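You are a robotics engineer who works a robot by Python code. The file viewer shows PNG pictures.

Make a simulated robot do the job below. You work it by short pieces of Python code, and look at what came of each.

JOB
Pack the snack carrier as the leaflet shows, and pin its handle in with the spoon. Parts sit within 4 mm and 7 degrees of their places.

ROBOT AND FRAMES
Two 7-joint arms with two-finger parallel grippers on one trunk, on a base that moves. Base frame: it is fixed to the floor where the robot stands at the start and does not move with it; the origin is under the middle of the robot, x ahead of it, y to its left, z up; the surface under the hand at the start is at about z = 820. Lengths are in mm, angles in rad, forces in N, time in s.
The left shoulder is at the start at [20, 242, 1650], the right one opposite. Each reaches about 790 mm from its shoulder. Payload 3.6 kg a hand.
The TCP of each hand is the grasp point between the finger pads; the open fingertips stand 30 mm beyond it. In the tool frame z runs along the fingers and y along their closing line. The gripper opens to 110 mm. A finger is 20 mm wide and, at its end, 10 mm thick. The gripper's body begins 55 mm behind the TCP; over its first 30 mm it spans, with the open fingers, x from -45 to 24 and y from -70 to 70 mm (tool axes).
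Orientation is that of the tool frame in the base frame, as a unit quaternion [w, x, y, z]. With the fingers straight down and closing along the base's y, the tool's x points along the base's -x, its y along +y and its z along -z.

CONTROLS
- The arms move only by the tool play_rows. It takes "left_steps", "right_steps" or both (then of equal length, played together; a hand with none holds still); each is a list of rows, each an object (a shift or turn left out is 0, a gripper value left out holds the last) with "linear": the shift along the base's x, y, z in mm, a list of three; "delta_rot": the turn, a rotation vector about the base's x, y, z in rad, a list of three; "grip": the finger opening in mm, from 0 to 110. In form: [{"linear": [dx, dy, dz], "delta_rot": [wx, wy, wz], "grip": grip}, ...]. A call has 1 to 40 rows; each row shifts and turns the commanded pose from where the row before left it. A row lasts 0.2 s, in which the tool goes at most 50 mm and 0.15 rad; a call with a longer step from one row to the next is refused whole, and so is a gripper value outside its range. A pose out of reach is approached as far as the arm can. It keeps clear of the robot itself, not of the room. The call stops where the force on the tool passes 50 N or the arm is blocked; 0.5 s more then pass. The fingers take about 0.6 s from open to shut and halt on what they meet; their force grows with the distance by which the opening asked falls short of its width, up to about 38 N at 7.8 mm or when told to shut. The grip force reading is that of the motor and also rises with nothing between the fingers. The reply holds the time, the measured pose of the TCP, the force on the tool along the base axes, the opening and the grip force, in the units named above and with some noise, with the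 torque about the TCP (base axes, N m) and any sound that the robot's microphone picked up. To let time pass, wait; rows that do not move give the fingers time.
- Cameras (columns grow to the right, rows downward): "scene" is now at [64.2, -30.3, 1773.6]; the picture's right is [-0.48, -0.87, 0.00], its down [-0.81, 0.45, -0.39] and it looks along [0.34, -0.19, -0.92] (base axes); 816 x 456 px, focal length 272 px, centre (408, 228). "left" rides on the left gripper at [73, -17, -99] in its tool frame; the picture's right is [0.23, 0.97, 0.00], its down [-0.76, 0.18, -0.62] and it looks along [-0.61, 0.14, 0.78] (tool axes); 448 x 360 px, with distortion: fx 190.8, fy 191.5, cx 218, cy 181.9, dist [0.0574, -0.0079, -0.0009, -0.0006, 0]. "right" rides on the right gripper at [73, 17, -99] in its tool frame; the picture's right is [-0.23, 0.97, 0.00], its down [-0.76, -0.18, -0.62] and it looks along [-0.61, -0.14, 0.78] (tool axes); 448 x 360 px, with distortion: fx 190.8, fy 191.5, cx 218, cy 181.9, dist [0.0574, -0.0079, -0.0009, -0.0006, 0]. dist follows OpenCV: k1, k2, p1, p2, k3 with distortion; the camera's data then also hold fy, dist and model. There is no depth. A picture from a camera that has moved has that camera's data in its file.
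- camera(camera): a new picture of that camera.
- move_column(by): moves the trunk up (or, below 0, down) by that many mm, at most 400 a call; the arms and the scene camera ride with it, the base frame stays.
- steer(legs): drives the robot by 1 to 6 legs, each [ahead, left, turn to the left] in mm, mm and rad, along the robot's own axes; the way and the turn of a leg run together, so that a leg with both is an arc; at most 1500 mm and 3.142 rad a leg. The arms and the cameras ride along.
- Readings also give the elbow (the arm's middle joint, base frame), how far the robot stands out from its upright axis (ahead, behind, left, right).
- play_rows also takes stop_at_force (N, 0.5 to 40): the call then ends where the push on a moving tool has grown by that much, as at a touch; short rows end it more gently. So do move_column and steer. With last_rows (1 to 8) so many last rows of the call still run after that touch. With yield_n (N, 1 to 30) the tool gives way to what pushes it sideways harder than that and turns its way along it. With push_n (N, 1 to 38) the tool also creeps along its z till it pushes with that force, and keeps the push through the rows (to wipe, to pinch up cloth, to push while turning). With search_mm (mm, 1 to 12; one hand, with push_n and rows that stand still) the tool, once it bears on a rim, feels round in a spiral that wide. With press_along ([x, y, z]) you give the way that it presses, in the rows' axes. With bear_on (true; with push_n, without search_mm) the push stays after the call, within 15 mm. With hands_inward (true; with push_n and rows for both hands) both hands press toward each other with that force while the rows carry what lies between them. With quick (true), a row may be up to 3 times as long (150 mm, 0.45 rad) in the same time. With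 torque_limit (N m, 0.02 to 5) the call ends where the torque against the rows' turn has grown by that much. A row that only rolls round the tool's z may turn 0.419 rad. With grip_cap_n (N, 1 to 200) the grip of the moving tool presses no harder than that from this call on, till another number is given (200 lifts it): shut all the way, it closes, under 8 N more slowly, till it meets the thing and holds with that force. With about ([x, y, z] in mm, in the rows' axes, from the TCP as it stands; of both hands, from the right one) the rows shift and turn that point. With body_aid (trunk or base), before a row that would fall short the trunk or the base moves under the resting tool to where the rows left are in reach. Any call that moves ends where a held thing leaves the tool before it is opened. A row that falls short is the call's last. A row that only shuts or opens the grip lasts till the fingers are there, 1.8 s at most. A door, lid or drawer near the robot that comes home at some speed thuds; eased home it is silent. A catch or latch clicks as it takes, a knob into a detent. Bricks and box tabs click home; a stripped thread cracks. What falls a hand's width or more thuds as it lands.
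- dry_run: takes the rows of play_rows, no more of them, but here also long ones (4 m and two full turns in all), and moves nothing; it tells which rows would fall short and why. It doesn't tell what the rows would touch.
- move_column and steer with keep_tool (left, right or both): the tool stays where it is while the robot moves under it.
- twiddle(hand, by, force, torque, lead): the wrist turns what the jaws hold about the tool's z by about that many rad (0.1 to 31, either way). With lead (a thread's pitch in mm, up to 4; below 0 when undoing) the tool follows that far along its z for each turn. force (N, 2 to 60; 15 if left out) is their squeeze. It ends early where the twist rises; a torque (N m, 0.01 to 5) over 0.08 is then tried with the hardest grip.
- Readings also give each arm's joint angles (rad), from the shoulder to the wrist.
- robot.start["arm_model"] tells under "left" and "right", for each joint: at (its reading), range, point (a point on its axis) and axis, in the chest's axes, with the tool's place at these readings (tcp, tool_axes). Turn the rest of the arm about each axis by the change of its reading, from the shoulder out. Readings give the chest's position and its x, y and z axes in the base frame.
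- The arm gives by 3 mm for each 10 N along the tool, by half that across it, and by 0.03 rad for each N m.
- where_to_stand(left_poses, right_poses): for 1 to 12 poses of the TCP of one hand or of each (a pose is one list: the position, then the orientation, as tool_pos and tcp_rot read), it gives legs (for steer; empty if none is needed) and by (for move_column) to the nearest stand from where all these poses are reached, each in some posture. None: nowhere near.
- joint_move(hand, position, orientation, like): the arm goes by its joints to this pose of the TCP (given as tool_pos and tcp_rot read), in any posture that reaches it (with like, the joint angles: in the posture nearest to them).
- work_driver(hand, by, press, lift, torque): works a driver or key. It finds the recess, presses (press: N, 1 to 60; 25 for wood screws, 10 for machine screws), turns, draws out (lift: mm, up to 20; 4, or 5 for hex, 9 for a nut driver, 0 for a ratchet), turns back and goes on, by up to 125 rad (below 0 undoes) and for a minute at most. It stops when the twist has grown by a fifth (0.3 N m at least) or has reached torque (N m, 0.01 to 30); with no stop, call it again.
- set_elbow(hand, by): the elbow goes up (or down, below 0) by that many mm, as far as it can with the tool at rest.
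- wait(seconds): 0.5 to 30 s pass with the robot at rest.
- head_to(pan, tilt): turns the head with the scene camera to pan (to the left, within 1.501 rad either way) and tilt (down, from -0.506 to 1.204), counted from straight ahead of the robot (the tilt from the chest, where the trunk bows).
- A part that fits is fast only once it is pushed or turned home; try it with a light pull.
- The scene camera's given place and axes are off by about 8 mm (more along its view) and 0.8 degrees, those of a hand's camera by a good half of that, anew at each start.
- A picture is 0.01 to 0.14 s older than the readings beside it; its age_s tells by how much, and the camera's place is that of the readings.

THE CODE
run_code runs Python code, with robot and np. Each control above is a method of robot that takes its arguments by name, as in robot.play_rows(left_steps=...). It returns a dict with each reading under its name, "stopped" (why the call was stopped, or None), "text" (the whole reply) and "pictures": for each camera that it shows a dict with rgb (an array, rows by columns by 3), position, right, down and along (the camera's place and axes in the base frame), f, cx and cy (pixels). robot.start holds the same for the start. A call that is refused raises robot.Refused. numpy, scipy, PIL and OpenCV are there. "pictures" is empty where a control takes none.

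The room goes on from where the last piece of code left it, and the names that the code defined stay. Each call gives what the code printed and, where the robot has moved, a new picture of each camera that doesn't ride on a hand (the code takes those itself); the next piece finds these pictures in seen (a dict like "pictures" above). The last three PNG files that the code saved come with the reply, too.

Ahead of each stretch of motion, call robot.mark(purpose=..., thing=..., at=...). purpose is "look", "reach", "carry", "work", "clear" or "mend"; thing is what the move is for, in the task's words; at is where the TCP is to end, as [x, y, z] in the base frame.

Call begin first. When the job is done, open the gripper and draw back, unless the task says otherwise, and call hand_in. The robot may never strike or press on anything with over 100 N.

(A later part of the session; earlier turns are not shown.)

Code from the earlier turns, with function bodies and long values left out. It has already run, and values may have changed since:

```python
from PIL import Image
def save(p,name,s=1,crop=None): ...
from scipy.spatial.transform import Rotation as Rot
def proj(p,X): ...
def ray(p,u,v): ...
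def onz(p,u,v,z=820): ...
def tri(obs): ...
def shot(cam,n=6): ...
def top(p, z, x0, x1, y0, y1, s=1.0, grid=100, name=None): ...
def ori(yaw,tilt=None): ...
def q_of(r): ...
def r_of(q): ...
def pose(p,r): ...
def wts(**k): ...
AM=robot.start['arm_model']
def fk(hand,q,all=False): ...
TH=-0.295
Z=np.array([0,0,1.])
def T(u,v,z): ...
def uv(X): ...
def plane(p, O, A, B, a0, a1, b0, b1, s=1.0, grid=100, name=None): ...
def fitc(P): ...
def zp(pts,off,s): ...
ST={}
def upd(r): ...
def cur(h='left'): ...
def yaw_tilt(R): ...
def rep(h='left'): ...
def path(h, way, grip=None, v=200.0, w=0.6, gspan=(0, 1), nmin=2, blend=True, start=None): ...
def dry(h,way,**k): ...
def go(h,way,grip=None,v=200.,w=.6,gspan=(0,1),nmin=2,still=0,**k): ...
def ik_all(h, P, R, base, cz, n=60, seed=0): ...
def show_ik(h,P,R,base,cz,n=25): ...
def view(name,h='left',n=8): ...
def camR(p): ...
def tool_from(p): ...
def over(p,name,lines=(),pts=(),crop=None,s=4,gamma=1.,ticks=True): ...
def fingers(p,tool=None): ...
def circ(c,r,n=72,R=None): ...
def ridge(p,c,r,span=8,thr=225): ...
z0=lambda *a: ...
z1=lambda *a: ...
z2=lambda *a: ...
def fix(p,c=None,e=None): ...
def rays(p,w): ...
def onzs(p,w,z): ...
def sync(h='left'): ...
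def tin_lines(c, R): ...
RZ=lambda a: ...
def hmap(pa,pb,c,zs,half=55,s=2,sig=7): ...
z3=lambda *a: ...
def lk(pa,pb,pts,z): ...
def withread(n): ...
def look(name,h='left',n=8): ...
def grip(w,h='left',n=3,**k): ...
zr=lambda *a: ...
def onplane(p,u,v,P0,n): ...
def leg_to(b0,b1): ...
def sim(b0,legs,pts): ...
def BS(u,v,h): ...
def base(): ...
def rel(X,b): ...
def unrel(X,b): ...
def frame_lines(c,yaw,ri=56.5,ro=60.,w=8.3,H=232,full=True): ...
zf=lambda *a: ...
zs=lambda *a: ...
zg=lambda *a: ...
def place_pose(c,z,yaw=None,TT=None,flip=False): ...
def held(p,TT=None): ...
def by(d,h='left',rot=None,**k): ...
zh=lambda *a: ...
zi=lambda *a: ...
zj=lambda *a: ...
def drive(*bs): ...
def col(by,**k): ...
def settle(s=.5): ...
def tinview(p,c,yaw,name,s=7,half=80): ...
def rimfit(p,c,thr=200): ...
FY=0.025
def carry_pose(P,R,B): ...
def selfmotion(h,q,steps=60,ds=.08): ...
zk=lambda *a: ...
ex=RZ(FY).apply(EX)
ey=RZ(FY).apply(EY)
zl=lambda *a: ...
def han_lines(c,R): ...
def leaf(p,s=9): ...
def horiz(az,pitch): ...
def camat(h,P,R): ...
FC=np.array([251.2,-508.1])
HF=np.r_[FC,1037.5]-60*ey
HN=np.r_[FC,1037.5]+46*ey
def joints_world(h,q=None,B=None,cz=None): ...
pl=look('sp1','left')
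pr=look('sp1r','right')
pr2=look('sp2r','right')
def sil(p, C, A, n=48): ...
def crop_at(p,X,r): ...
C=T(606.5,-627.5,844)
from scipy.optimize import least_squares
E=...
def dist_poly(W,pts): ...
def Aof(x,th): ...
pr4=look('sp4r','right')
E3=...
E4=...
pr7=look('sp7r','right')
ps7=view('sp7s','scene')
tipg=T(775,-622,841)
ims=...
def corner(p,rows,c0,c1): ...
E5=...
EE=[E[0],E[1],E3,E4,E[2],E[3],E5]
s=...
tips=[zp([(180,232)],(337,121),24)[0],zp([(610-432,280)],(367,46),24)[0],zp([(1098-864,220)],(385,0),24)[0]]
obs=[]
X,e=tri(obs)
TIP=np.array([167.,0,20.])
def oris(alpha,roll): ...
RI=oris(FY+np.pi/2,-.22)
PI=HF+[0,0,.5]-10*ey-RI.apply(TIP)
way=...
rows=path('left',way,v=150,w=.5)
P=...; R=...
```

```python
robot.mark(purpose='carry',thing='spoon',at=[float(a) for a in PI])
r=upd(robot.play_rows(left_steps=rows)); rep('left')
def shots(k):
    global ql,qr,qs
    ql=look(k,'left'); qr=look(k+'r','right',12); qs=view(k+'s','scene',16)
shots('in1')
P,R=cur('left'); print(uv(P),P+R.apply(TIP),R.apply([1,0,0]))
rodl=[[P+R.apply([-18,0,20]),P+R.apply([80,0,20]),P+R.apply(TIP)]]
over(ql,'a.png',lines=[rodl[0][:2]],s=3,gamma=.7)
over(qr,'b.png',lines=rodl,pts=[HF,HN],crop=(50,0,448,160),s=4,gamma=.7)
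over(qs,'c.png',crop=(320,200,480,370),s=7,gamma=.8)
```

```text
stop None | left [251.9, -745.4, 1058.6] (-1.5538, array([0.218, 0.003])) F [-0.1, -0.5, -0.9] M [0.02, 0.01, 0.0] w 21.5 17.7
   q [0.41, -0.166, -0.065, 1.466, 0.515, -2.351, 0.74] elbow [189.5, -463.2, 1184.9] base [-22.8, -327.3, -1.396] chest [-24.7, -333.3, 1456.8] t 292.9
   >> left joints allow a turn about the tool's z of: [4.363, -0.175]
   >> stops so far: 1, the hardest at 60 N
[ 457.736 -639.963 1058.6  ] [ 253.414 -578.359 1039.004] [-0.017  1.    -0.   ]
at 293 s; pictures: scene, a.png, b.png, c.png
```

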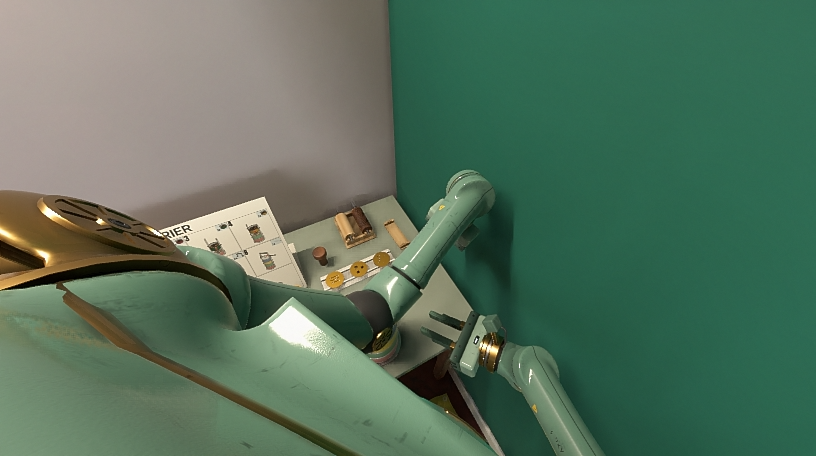

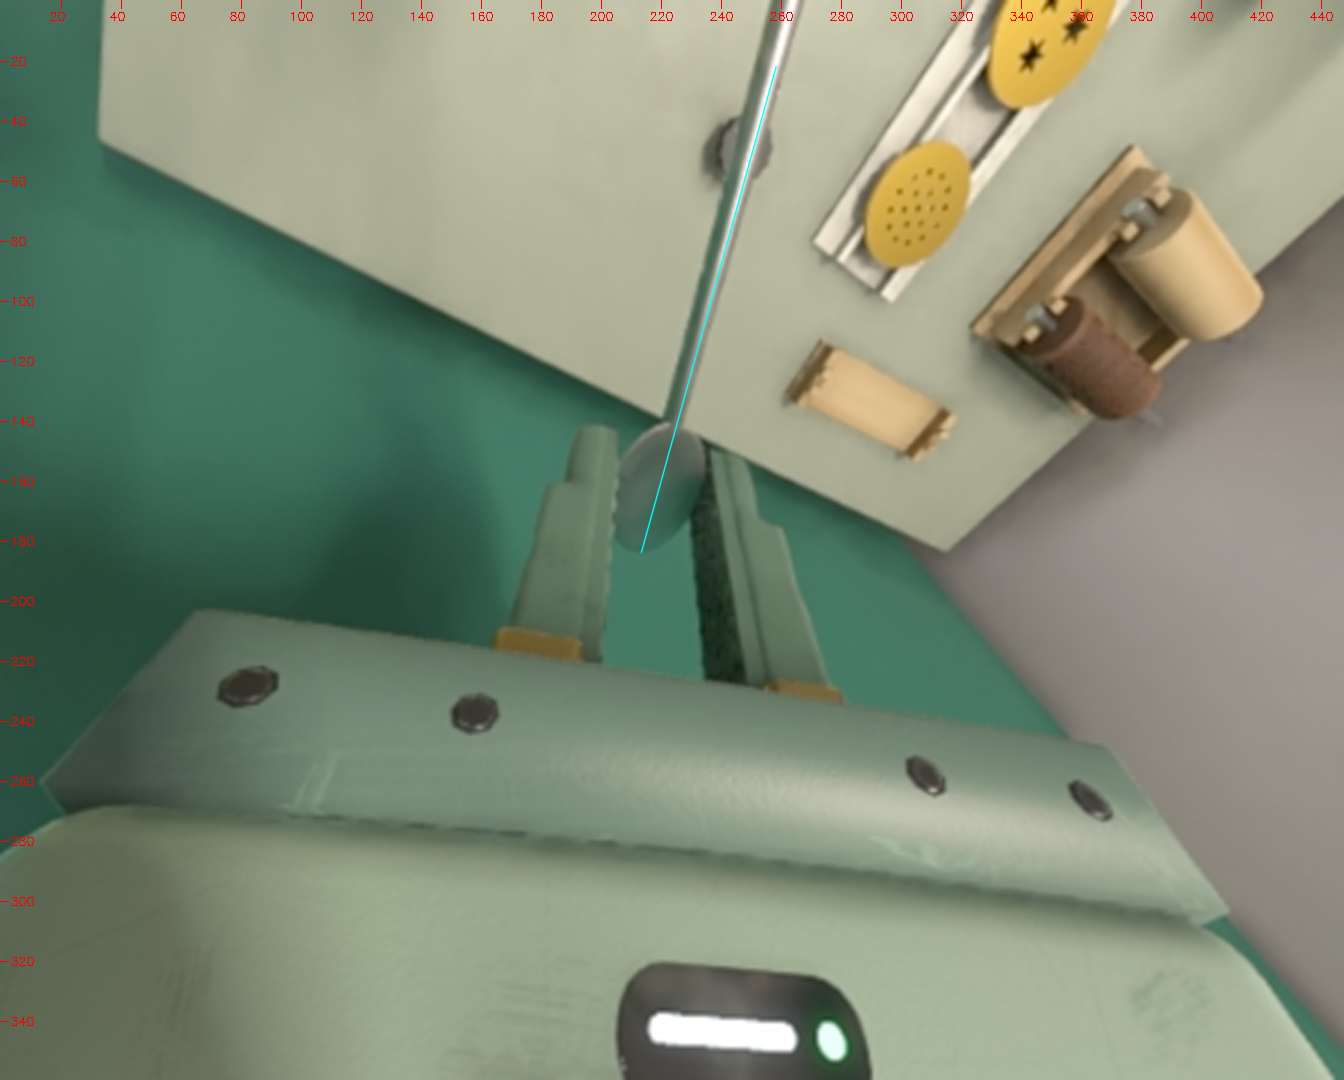

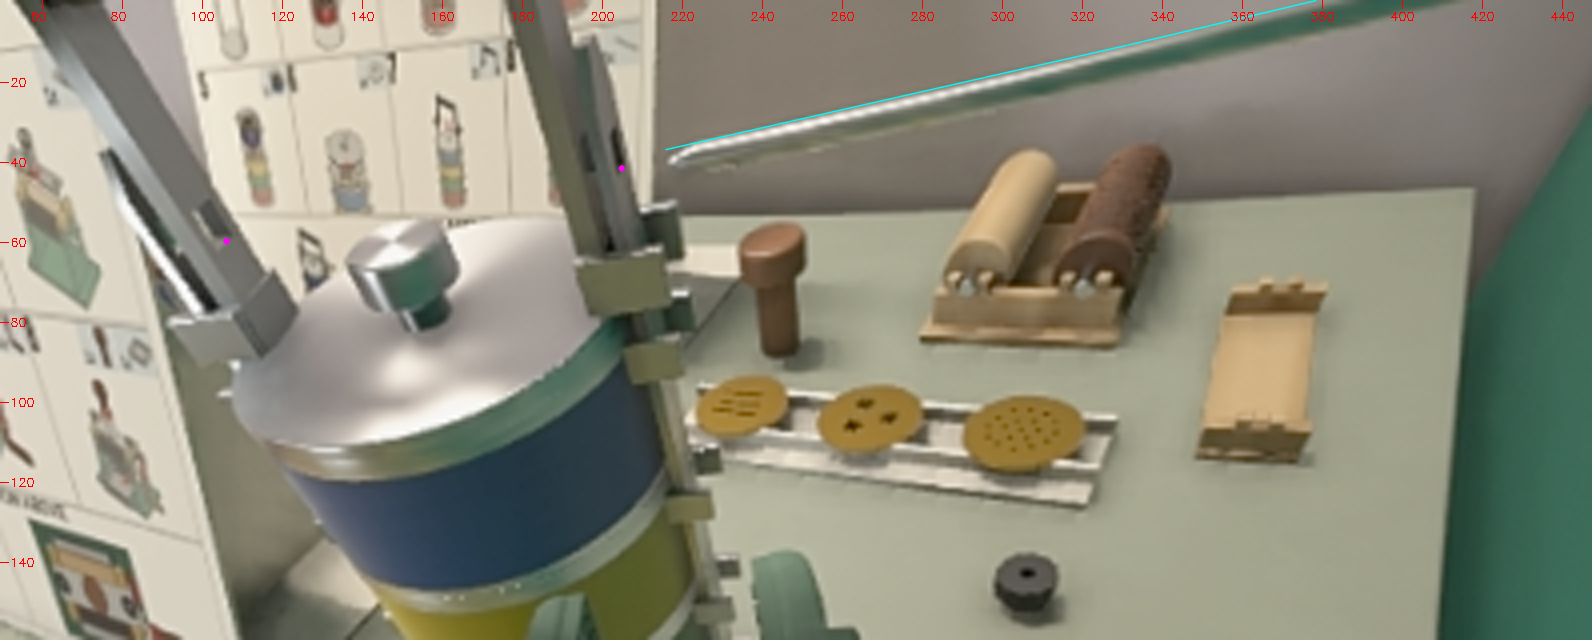

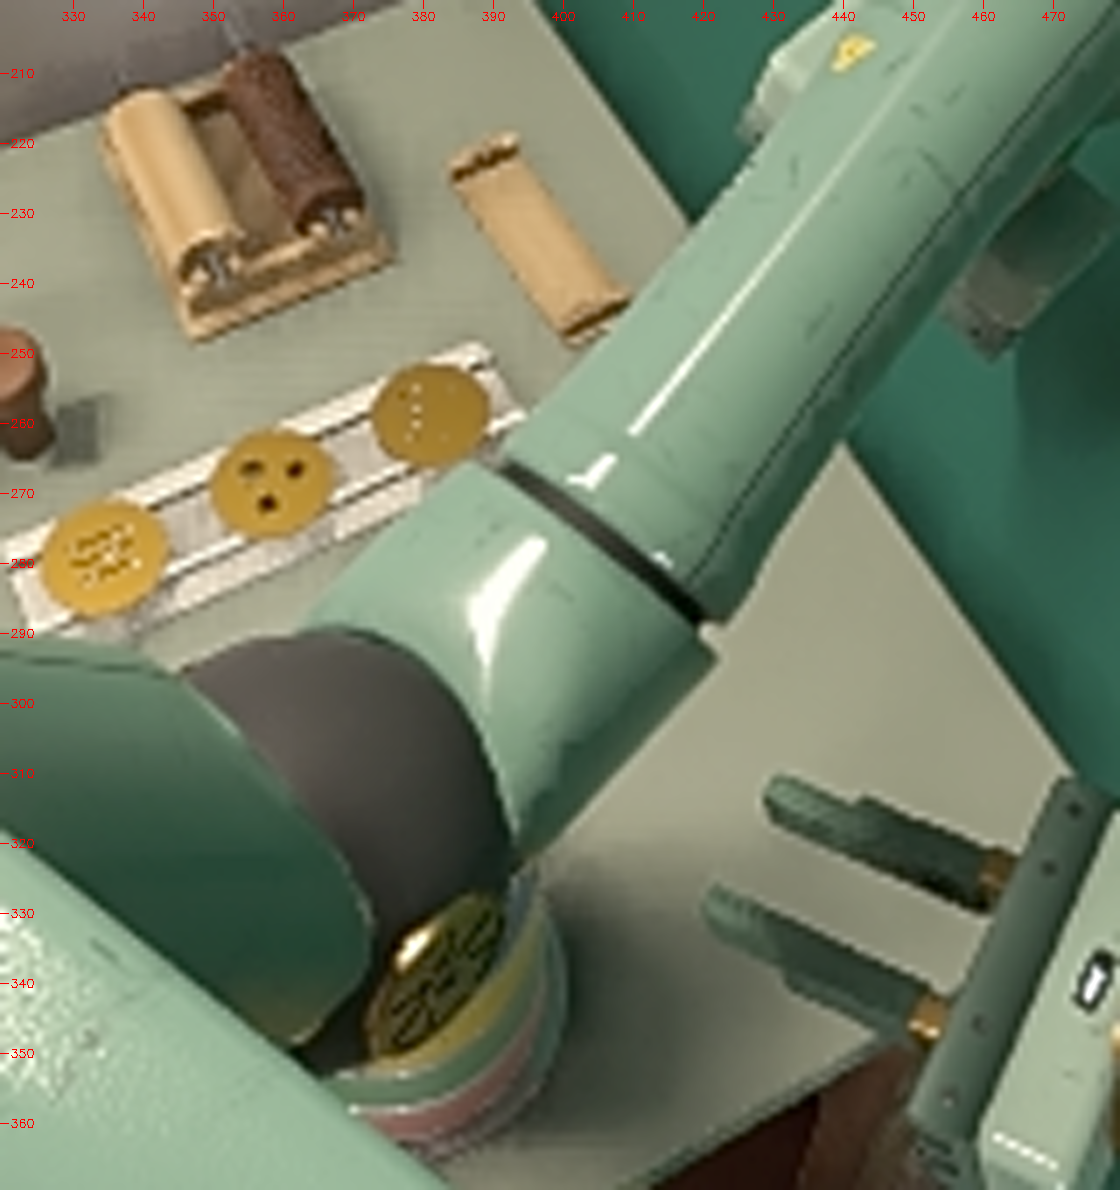

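```python
print(AM['left']['range'])
q=np.array(ST['left_joint angles'])
for L in selfmotion('left',q,steps=40):
    print('---')
    for x,e in L[::3]:
        J=joints_world('left',x); print(np.round(x,2),np.round(J[3]),np.round(uv(J[3])))
d=np.abs(qr['rgb'].astype(int)-pr7['rgb'].astype(int)).clip(0,85)*3
save(d.astype(np.uint8),'a.png',3)
```

```text
[[-1.15192, 2.96706], [-0.40143, 2.56563], [-2.56563, 2.56563], [0.03491, 2.51327], [-2.86234, 2.86234], [-2.86234, 2.86234], [-3.00197, 3.00197]]
---
[ 0.41 -0.14 -0.1   1.47  0.57 -2.37  0.78] [ 198. -466. 1184.] [ 325. -389. 1184.]
[ 0.42 -0.06 -0.2   1.47  0.72 -2.41  0.9 ] [ 221. -466. 1183.] [ 347. -382. 1183.]
[ 0.45  0.03 -0.3   1.47  0.87 -2.44  1.02] [ 246. -468. 1186.] [ 372. -376. 1186.]
[ 0.48  0.12 -0.42  1.47  1.02 -2.44  1.13] [ 272. -471. 1192.] [ 398. -371. 1192.]
[ 0.53  0.22 -0.56  1.47  1.15 -2.4   1.23] [ 300. -476. 1202.] [ 425. -369. 1202.]
[ 0.6   0.31 -0.71  1.47  1.26 -2.33  1.3 ] [ 325. -484. 1218.] [ 452. -369. 1218.]
[ 0.68  0.39 -0.87  1.47  1.35 -2.24  1.35] [ 347. -493. 1237.] [ 476. -371. 1237.]
[ 0.78  0.45 -1.03  1.47  1.42 -2.13  1.38] [ 365. -504. 1258.] [ 496. -376. 1258.]
[ 0.88  0.49 -1.2   1.47  1.48 -2.02  1.4 ] [ 378. -514. 1280.] [ 512. -382. 1280.]
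[ 0.99  0.52 -1.37  1.47  1.53 -1.91  1.4 ] [ 387. -526. 1304.] [ 523. -390. 1304.]
[ 1.1   0.53 -1.54  1.47  1.58 -1.79  1.41] [ 392. -537. 1327.] [ 531. -400. 1327.]
[ 1.21  0.53 -1.71  1.47  1.63 -1.67  1.4 ] [ 393. -548. 1351.] [ 535. -410. 1351.]
[ 1.32  0.5  -1.88  1.47  1.67 -1.54  1.39] [ 389. -560. 1375.] [ 535. -422. 1375.]
[ 1.42  0.47 -2.04  1.47  1.72 -1.42  1.38] [ 382. -571. 1399.] [ 532. -435. 1399.]
---
[ 0.41 -0.19 -0.03  1.47  0.46 -2.33  0.7 ] [ 183. -467. 1186.] [ 311. -394. 1186.]
[ 0.41 -0.27  0.06  1.47  0.31 -2.27  0.58] [ 162. -469. 1191.] [ 291. -402. 1191.]
[ 0.42 -0.35  0.16  1.47  0.16 -2.19  0.46] [ 141. -472. 1198.] [ 272. -411. 1198.]
[ 0.44 -0.43  0.26  1.47  0.02 -2.11  0.34] [ 122. -476. 1207.] [ 255. -420. 1207.]
at 293 s; pictures: a.png
```

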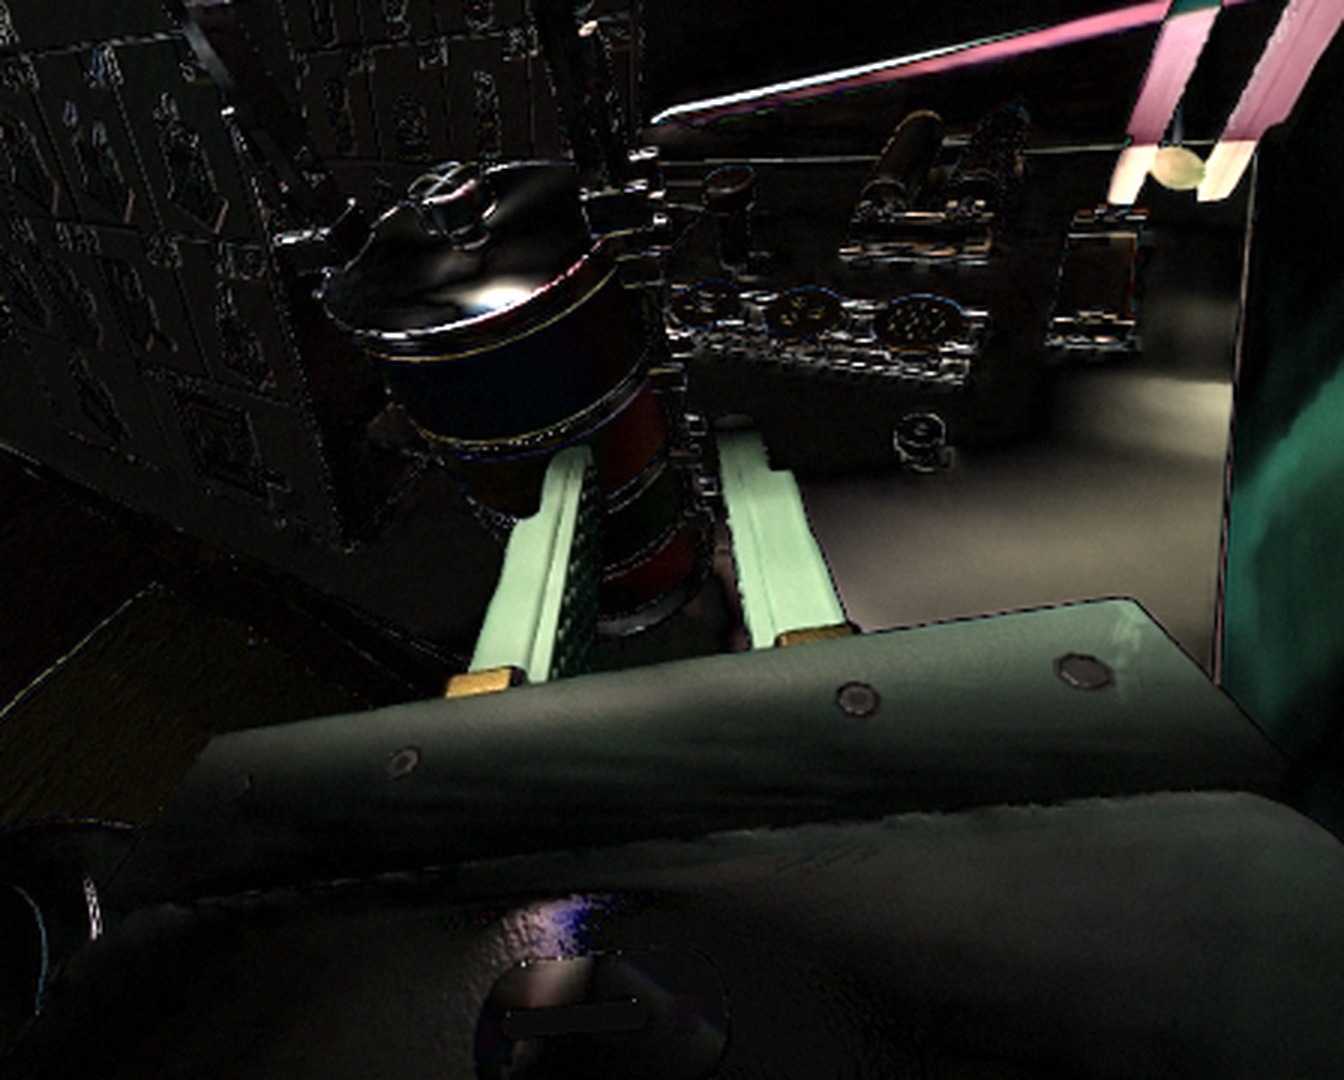

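```python
Bm=RZ(base()[2]).as_matrix()
def simq(q,rows,h='left'):
    x=np.array(q,float); P,M=fk(h,x); out=[]
    for r_ in rows:
        for k in range(4):
            P=P+Bm.T@np.array(r_.get('linear',[0,0,0]))/4; M=Rot.from_rotvec(Bm.T@np.array(r_.get('delta_rot',[0,0,0]))/4).as_matrix()@M
            for it in range(3):
                p,m,pts,ax=fk(h,x,True); J=np.r_[np.cross(ax,p-pts).T/300,ax.T]; x=x+np.linalg.pinv(J)@np.r_[(P-p)/300,Rot.from_matrix(M@m.T).as_rotvec()]
        out.append(x.copy())
    return out
o=simq([0.75,0.274,-0.389,0.576,0.92,-1.504,-1.59],rows); print('min-norm end',np.round(o[-1],2),np.round(joints_world('left',o[-1])[3]),'real',q)
L=selfmotion('left',q,steps=40)[0]
p0,M0=fk('left',q)
for k in(9,12,18,24,27):
    x1=L[k][0]; p,M=fk('left',(q+x1)/2); print(k,np.round(joints_world('left',x1)[3]),'mid dev tcp',np.round(Bm@(p-p0),1),'tip',np.round(Bm@(p+M@TIP-p0-M0@TIP),1))
ins=[{'linear':list(ey*26)}]*6
for x0 in(q,L[24][0]):
    print([np.round(joints_world('left',x)[3]) for x in simq(x0,ins)]); print(np.round(simq(x0,ins),2))
```

```text
min-norm end [ 0.42 -0.19 -0.05  1.45  0.48 -2.36  0.73] [ 185. -470. 1187.] real [ 0.41  -0.166 -0.065  1.466  0.515 -2.351  0.74 ]
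9 [ 272. -471. 1192.] mid dev tcp [-2.  -8.5  5.8] tip [-1.3 -9.3  0.7]
12 [ 300. -476. 1202.] mid dev tcp [ -4.9 -15.8  10.9] tip [ -2.6 -17.3   1.6]
18 [ 347. -493. 1237.] mid dev tcp [-18.5 -36.9  26.9] tip [ -9.1 -41.4   5.6]
24 [ 378. -514. 1280.] mid dev tcp [-45.3 -60.3  47.9] tip [-23.9 -70.2  13.2]
27 [ 387. -526. 1304.] mid dev tcp [-63.7 -70.7  58.9] tip [-35.  -84.2  18. ]
[array([ 181., -444., 1174.]), array([ 173., -422., 1165.]), array([ 165., -399., 1159.]), array([ 158., -375., 1154.]), array([ 153., -351., 1151.]), array([ 149., -326., 1149.])]
[[ 0.32 -0.18 -0.05  1.59  0.52 -2.41  0.74]
 [ 0.24 -0.2  -0.04  1.71  0.52 -2.45  0.73]
 [ 0.16 -0.21 -0.04  1.81  0.52 -2.48  0.72]
 [ 0.08 -0.22 -0.04  1.91  0.52 -2.5   0.71]
 [-0.   -0.22 -0.05  2.01  0.53 -2.52  0.7 ]
 [-0.08 -0.22 -0.06  2.1   0.53 -2.53  0.69]]
[array([ 393., -500., 1278.]), array([ 406., -486., 1277.]), array([ 418., -472., 1277.]), array([ 429., -458., 1278.]), array([ 438., -445., 1278.]), array([ 446., -432., 1279.])]
[[ 0.85  0.55 -1.22  1.59  1.5  -2.05  1.48]
 [ 0.82  0.61 -1.23  1.71  1.51 -2.07  1.55]
 [ 0.79  0.66 -1.25  1.81  1.51 -2.09  1.62]
 [ 0.76  0.71 -1.27  1.91  1.51 -2.1   1.68]
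 [ 0.74  0.76 -1.29  2.01  1.5  -2.11  1.74]
 [ 0.7   0.8  -1.31  2.1   1.49 -2.12  1.8 ]]
at 293 s; pictures: none, as the robot has not moved
```

```python
r=upd(robot.set_elbow(hand='left',by=75)); rep('left'); print(r['text'][:200]); print([l for l in r['text'].split('\n') if 'elbow' in l])
```

```text
stop None | left [251.6, -746.1, 1057.3] (-1.5567, array([0.216, 0.002])) F [-0.6, 0.5, 0.2] M [-0.04, 0.0, 0.01] w 21.5 18.0
   q [0.789, 0.456, -1.056, 1.47, 1.426, -2.121, 1.381] elbow [366.3, -500.3, 1259.1] base [-22.8, -327.3, -1.394] chest [-24.5, -333.2, 1457.2] t 294.7
   >> stops so far: 1, the hardest at 60 N
time_s: 294.7
left_tool_pos: [251.6, -746.1, 1057.3]
left_tcp_rot: [0.077, 0.698, 0.708, 0.077]
left_contact_force: [-0.6, 0.5, 0.2]
left_wrist_torque: [-0.04, 0.0, 0.01]
left_width: 21.5
left_finger_
['left_elbow: [366.3, -500.3, 1259.1]', 'right_elbow: [-265.3, -490.2, 1156.6]']
at 295 s; pictures: scene
```

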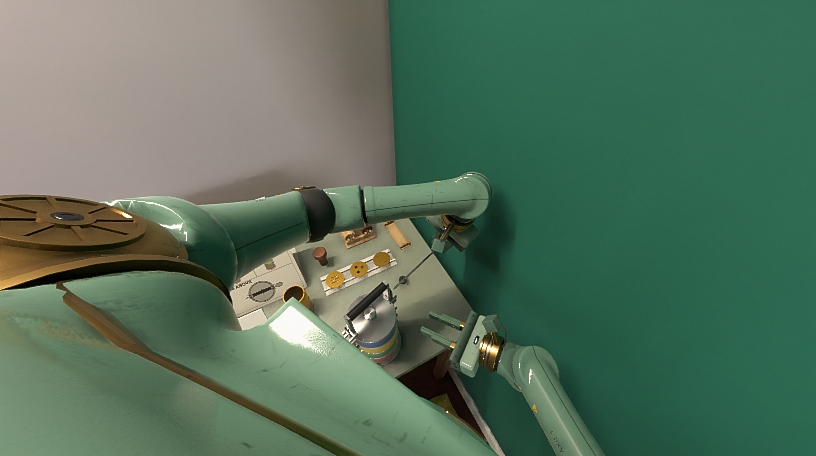

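```python
shots('in2')
P,R=cur('left'); print(P+R.apply(TIP),R.apply([1,0,0]))
O=np.r_[FC,0.]
# side view: up = z, left = +ey ; top view: up = +ex, left = +ey
plane(qr,O,Z,ey,1000,1075,-200,75,5.5,10,'a.png')
a=plane(qs,O+[0,0,1037.3],ex,ey,-35,35,-200,75,5.5,10)
b=plane(qs,O+[0,0,1089],ex,ey,-35,35,-200,75,5.5,10)
c=plane(qs,O+[0,0,1020],ex,ey,-35,35,-200,75,5.5,10)
Image.fromarray(np.vstack([b,a,c])).save('b.png')
Image.fromarray(np.hstack([over(qr,None,crop=(70,20,130,95),s=12,gamma=.7),over(qr,None,crop=(175,0,245,75),s=12,gamma=.55)])).save('c.png')
```

```text
[ 253.582 -579.086 1037.517] [-0.014  1.    -0.002]
at 295 s; pictures: a.png, b.png, c.png
```

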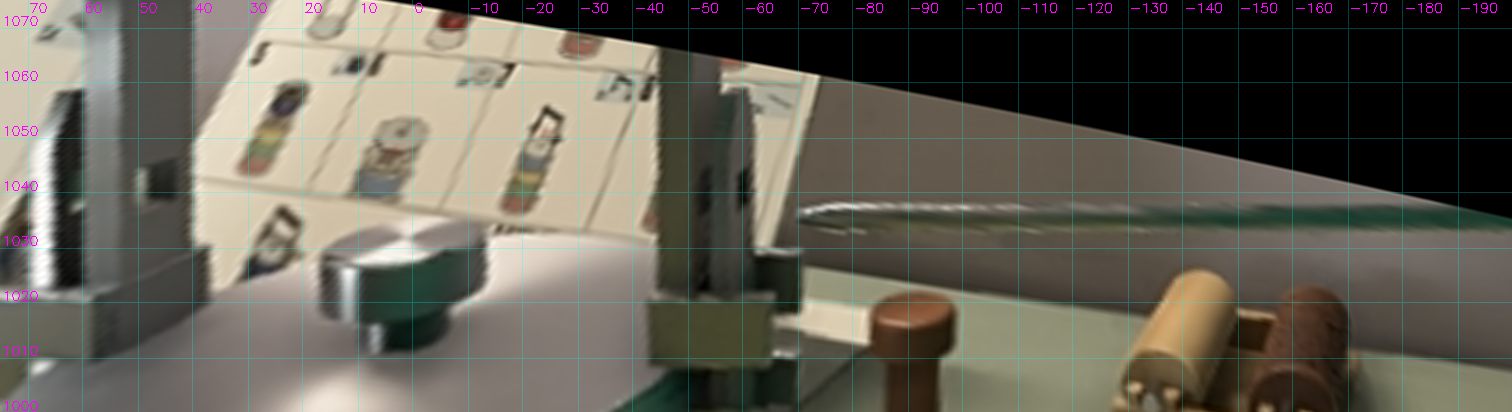

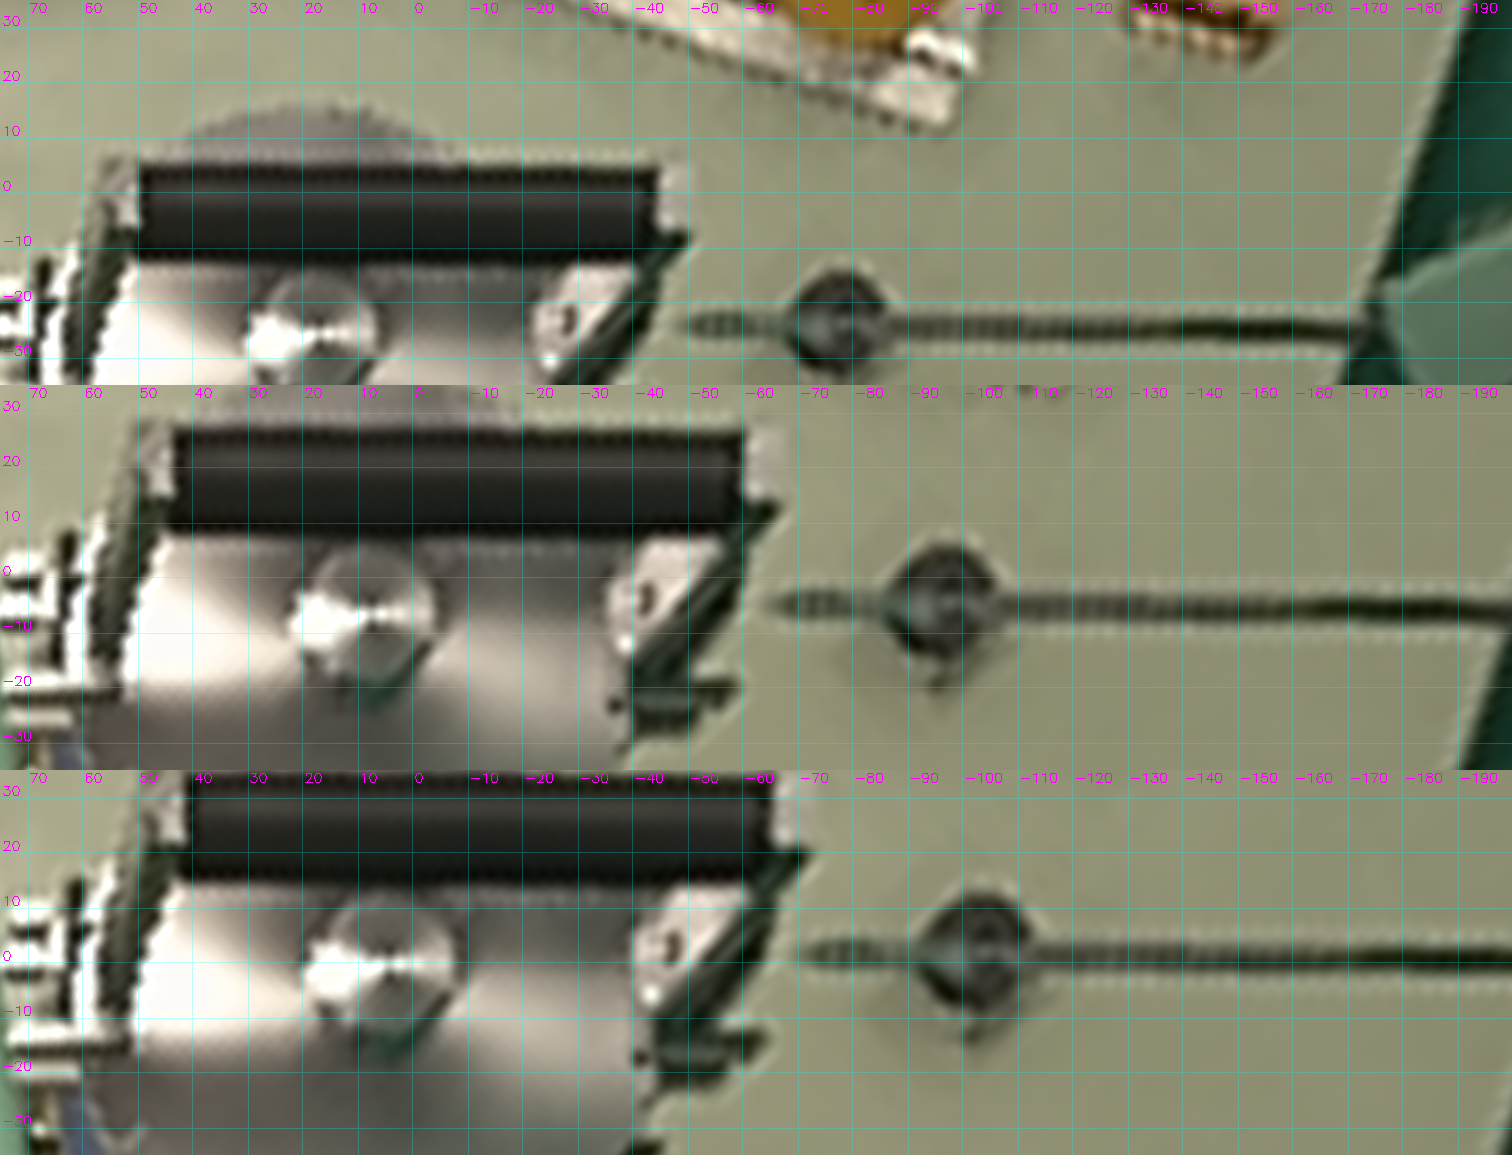

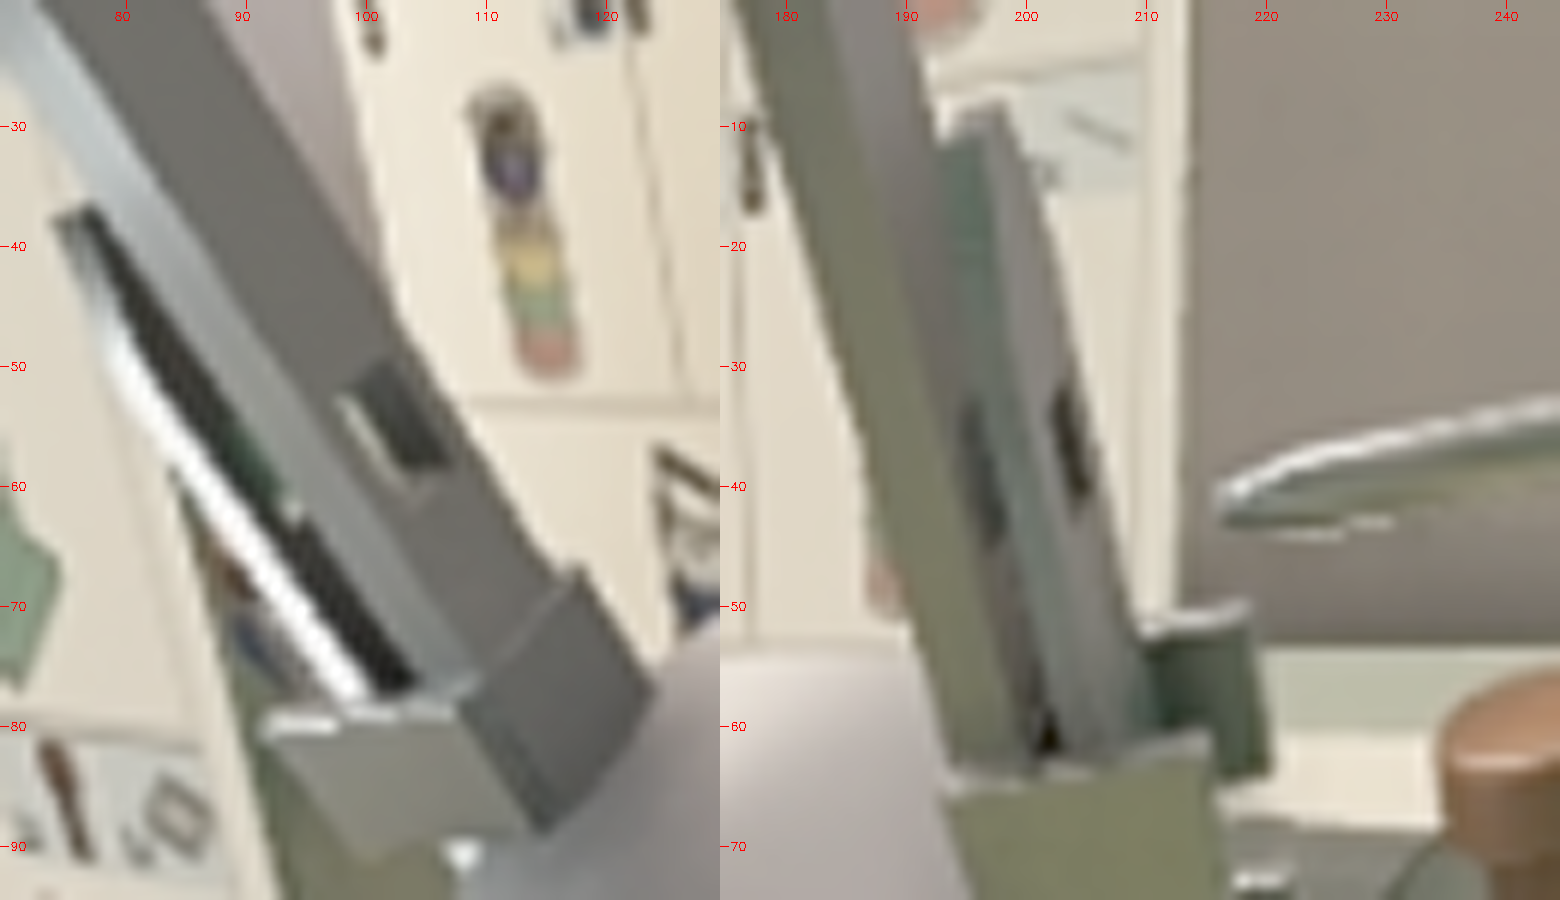

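```python
def tipmove(dy,dx=0,dz_=0,yaw=0,pitch=0,n=3,about=None,**k):
    P,R=cur('left'); ab=R.apply(TIP) if about is None else about
    d=dy*ey+dx*ex+dz_*Z; w=yaw*Z+pitch*ex
    wt=np.ones(n)/n
    rows=[dict(linear=[float(a) for a in d*f],delta_rot=[float(a) for a in w*f]) for f in wt]
    r=upd(robot.play_rows(left_steps=rows,about=[float(a) for a in ab],**k)); rep('left'); return r
def show(y0=-200,y1=75,s=5.5):
    P,R=cur('left'); t=P+R.apply(TIP)-O; print('tip',np.round([t@ex,t@ey,t[2]],1),R.apply([1,0,0]))
    g=lambda a:(255*(a/255.)**.75).astype(np.uint8)
    a=plane(qr,O,Z,ey,1010,1070,y0,y1,s,10); b=plane(qs,O+[0,0,1037.3],ex,ey,-30,30,y0,y1,s,10)
    Image.fromarray(g(np.vstack([a,b]))).save('a.png')
robot.mark(purpose='work',thing='spoon',at=[float(a) for a in np.r_[FC,1062.]-89*ey-4.5*ex])
tipmove(7.5,dx=0,dz_=5.0,yaw=.008,pitch=.007,n=3,stop_at_force=3)
shots('in3'); show()
Image.fromarray(np.hstack([over(qr,None,crop=(175,0,245,75),s=12,gamma=.55)])).save('c.png')
```

```text
stop None | left [254.2, -737.8, 1061.5] (-1.5363, array([0.209, 0.011])) F [0.7, 0.4, 0.1] M [-0.01, 0.01, 0.03] w 21.5 18.0
   q [0.785, 0.476, -1.051, 1.506, 1.463, -2.15, 1.424] elbow [373.2, -499.7, 1257.8] base [-22.8, -327.3, -1.396] chest [-24.4, -333.2, 1457.2] t 295.6
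   >> left joints allow a turn about the tool's z of: [4.363, -1.571]
   >> stops so far: 1, the hardest at 60 N
tip [  -0.1  -62.6 1042.5] [-0.034  0.999  0.003]
at 296 s; pictures: scene, a.png, c.png
```

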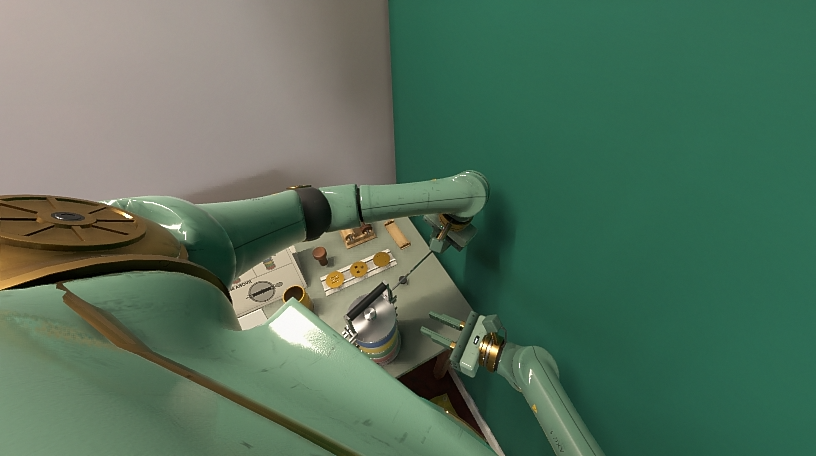

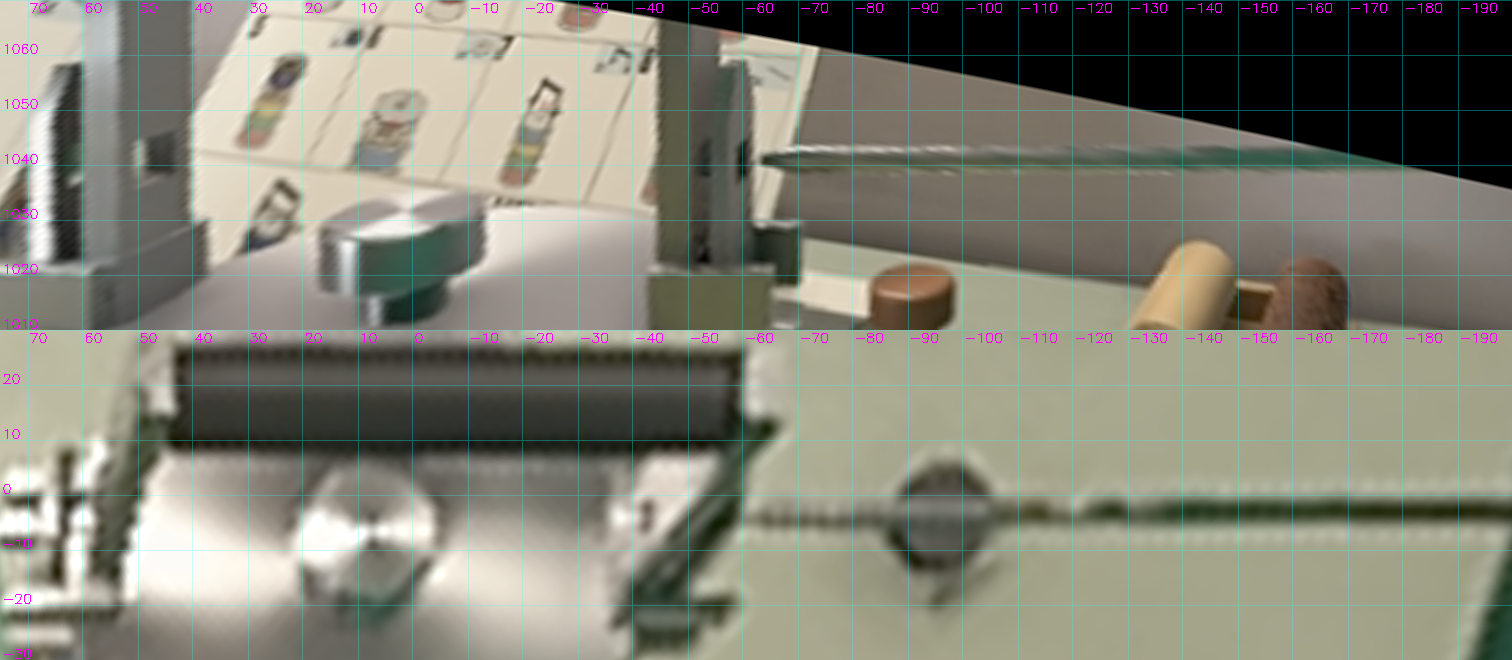

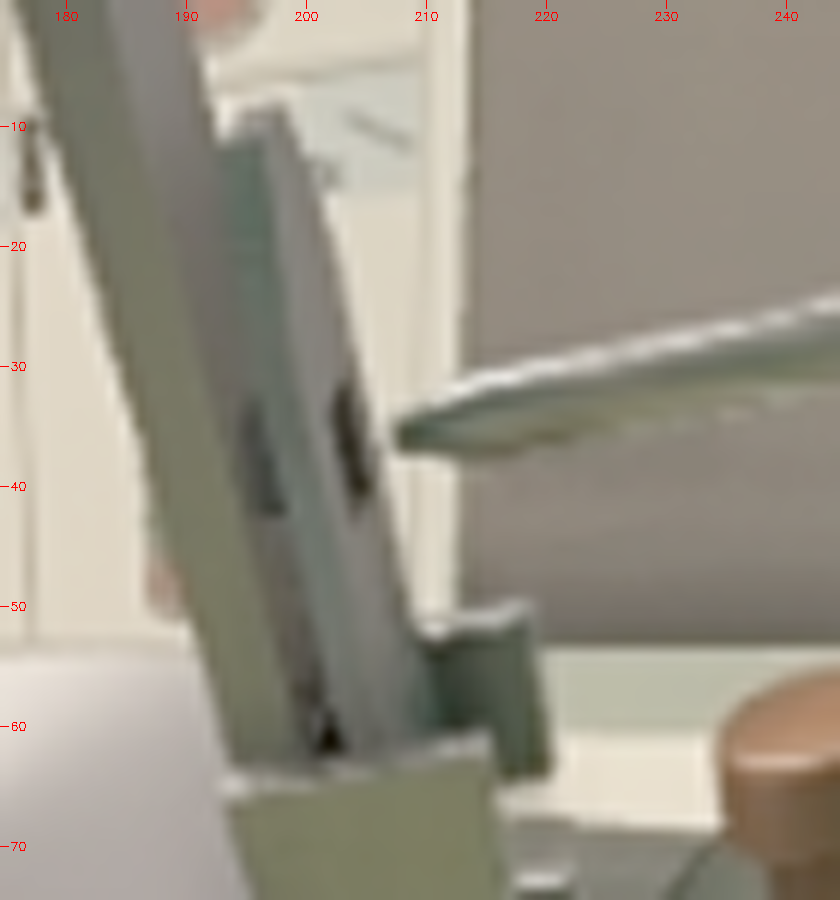

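```python
tipmove(45,dx=0.6,dz_=0,yaw=-.004,n=9,stop_at_force=2.5)
shots('in4'); show()
over(qr,'c.png',crop=(60,0,260,100),s=7,gamma=.6)
```

```text
stop None | left [253.6, -692.7, 1062.4] (-1.5444, array([0.215, 0.013])) F [-0.2, -0.6, -0.1] M [-0.03, 0.0, 0.01] w 21.5 17.8
   q [0.723, 0.576, -1.082, 1.712, 1.504, -2.197, 1.557] elbow [394.8, -473.8, 1255.3] base [-22.8, -327.3, -1.396] chest [-24.5, -333.3, 1457.2] t 297.9
   >> left joints allow a turn about the tool's z of: [4.538, -1.396]
   >> stops so far: 1, the hardest at 60 N
tip [   1.9  -17.5 1044.1] [-0.026  1.     0.007]
at 298 s; pictures: scene, a.png, c.png
```

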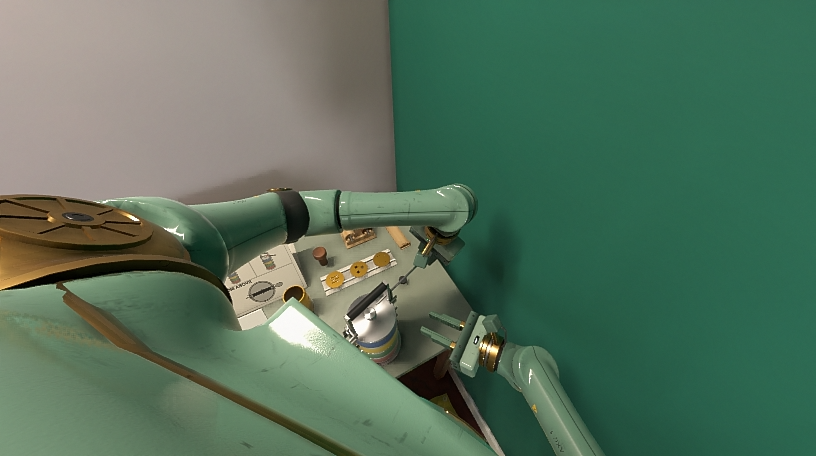

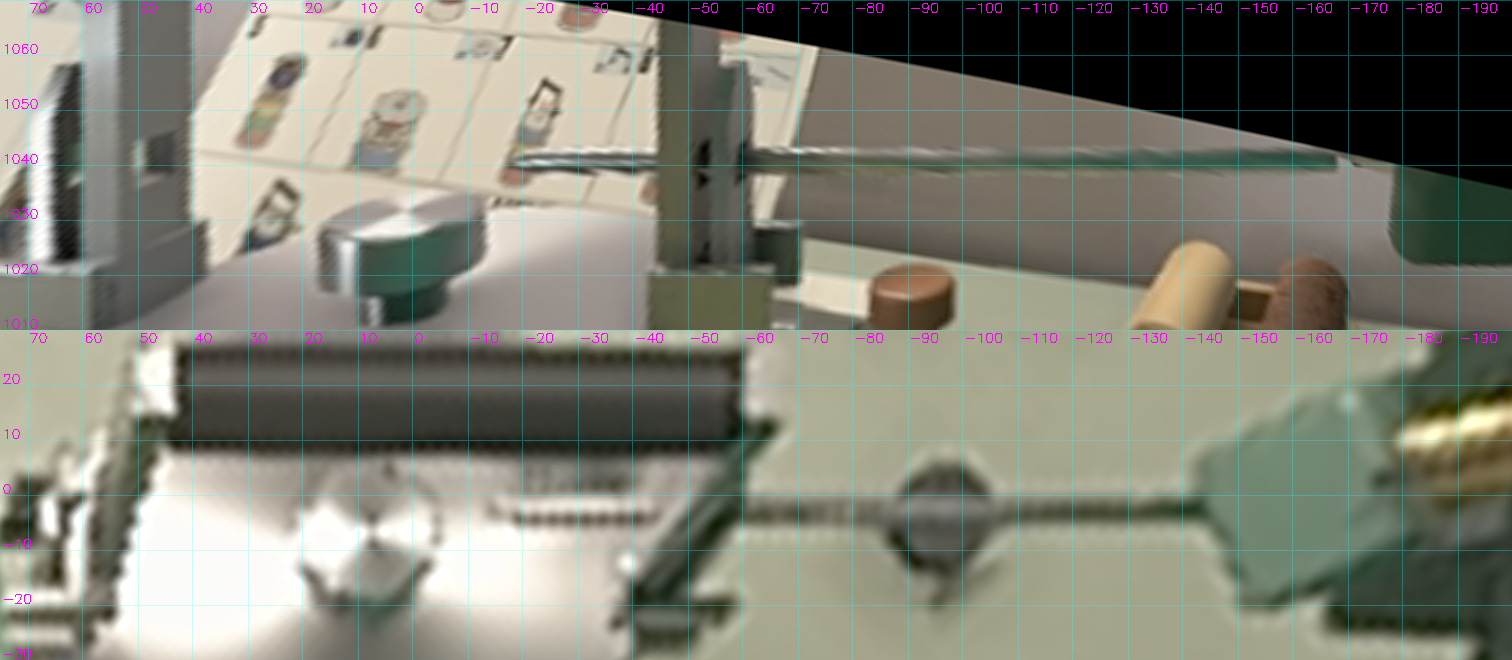

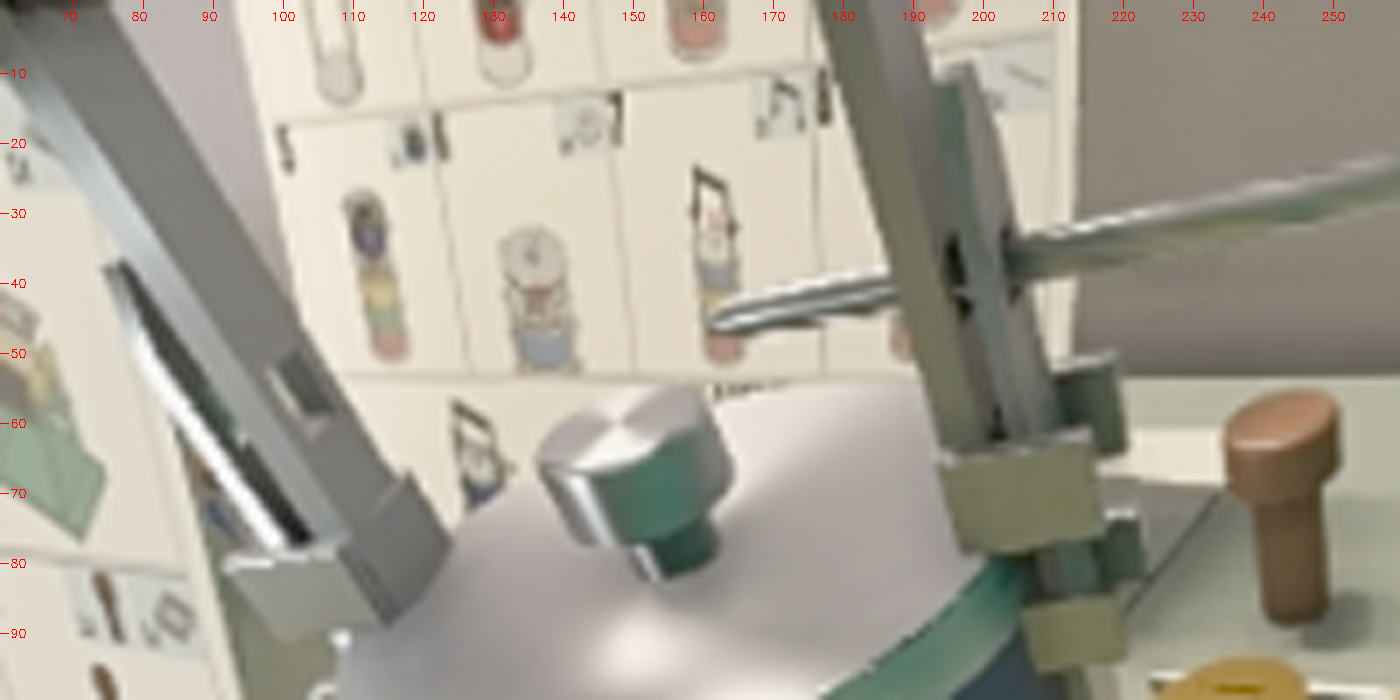

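```python
tipmove(60,dx=0,dz_=.4,n=12,stop_at_force=2.5)
shots('in5'); show()
over(qr,'c.png',crop=(60,0,260,100),s=7,gamma=.6)
P,R=cur('left')
over(ql,'b.png',crop=(120,0,380,200),s=5,gamma=.7)
```

```text
stop None | left [251.2, -633.2, 1061.5] (-1.5418, array([0.214, 0.011])) F [0.3, 0.2, -0.4] M [0.0, 0.02, 0.01] w 21.5 17.8
   q [0.648, 0.7, -1.127, 1.948, 1.524, -2.22, 1.705] elbow [423.5, -439.0, 1257.4] base [-22.8, -327.3, -1.396] chest [-24.4, -333.1, 1457.2] t 300.8
   >> left joints allow a turn about the tool's z of: [4.712, -1.222]
   >> stops so far: 1, the hardest at 60 N
tip [   0.5   42.1 1042.9] [-0.029  1.     0.005]
at 301 s; pictures: scene, a.png, c.png, b.png
```

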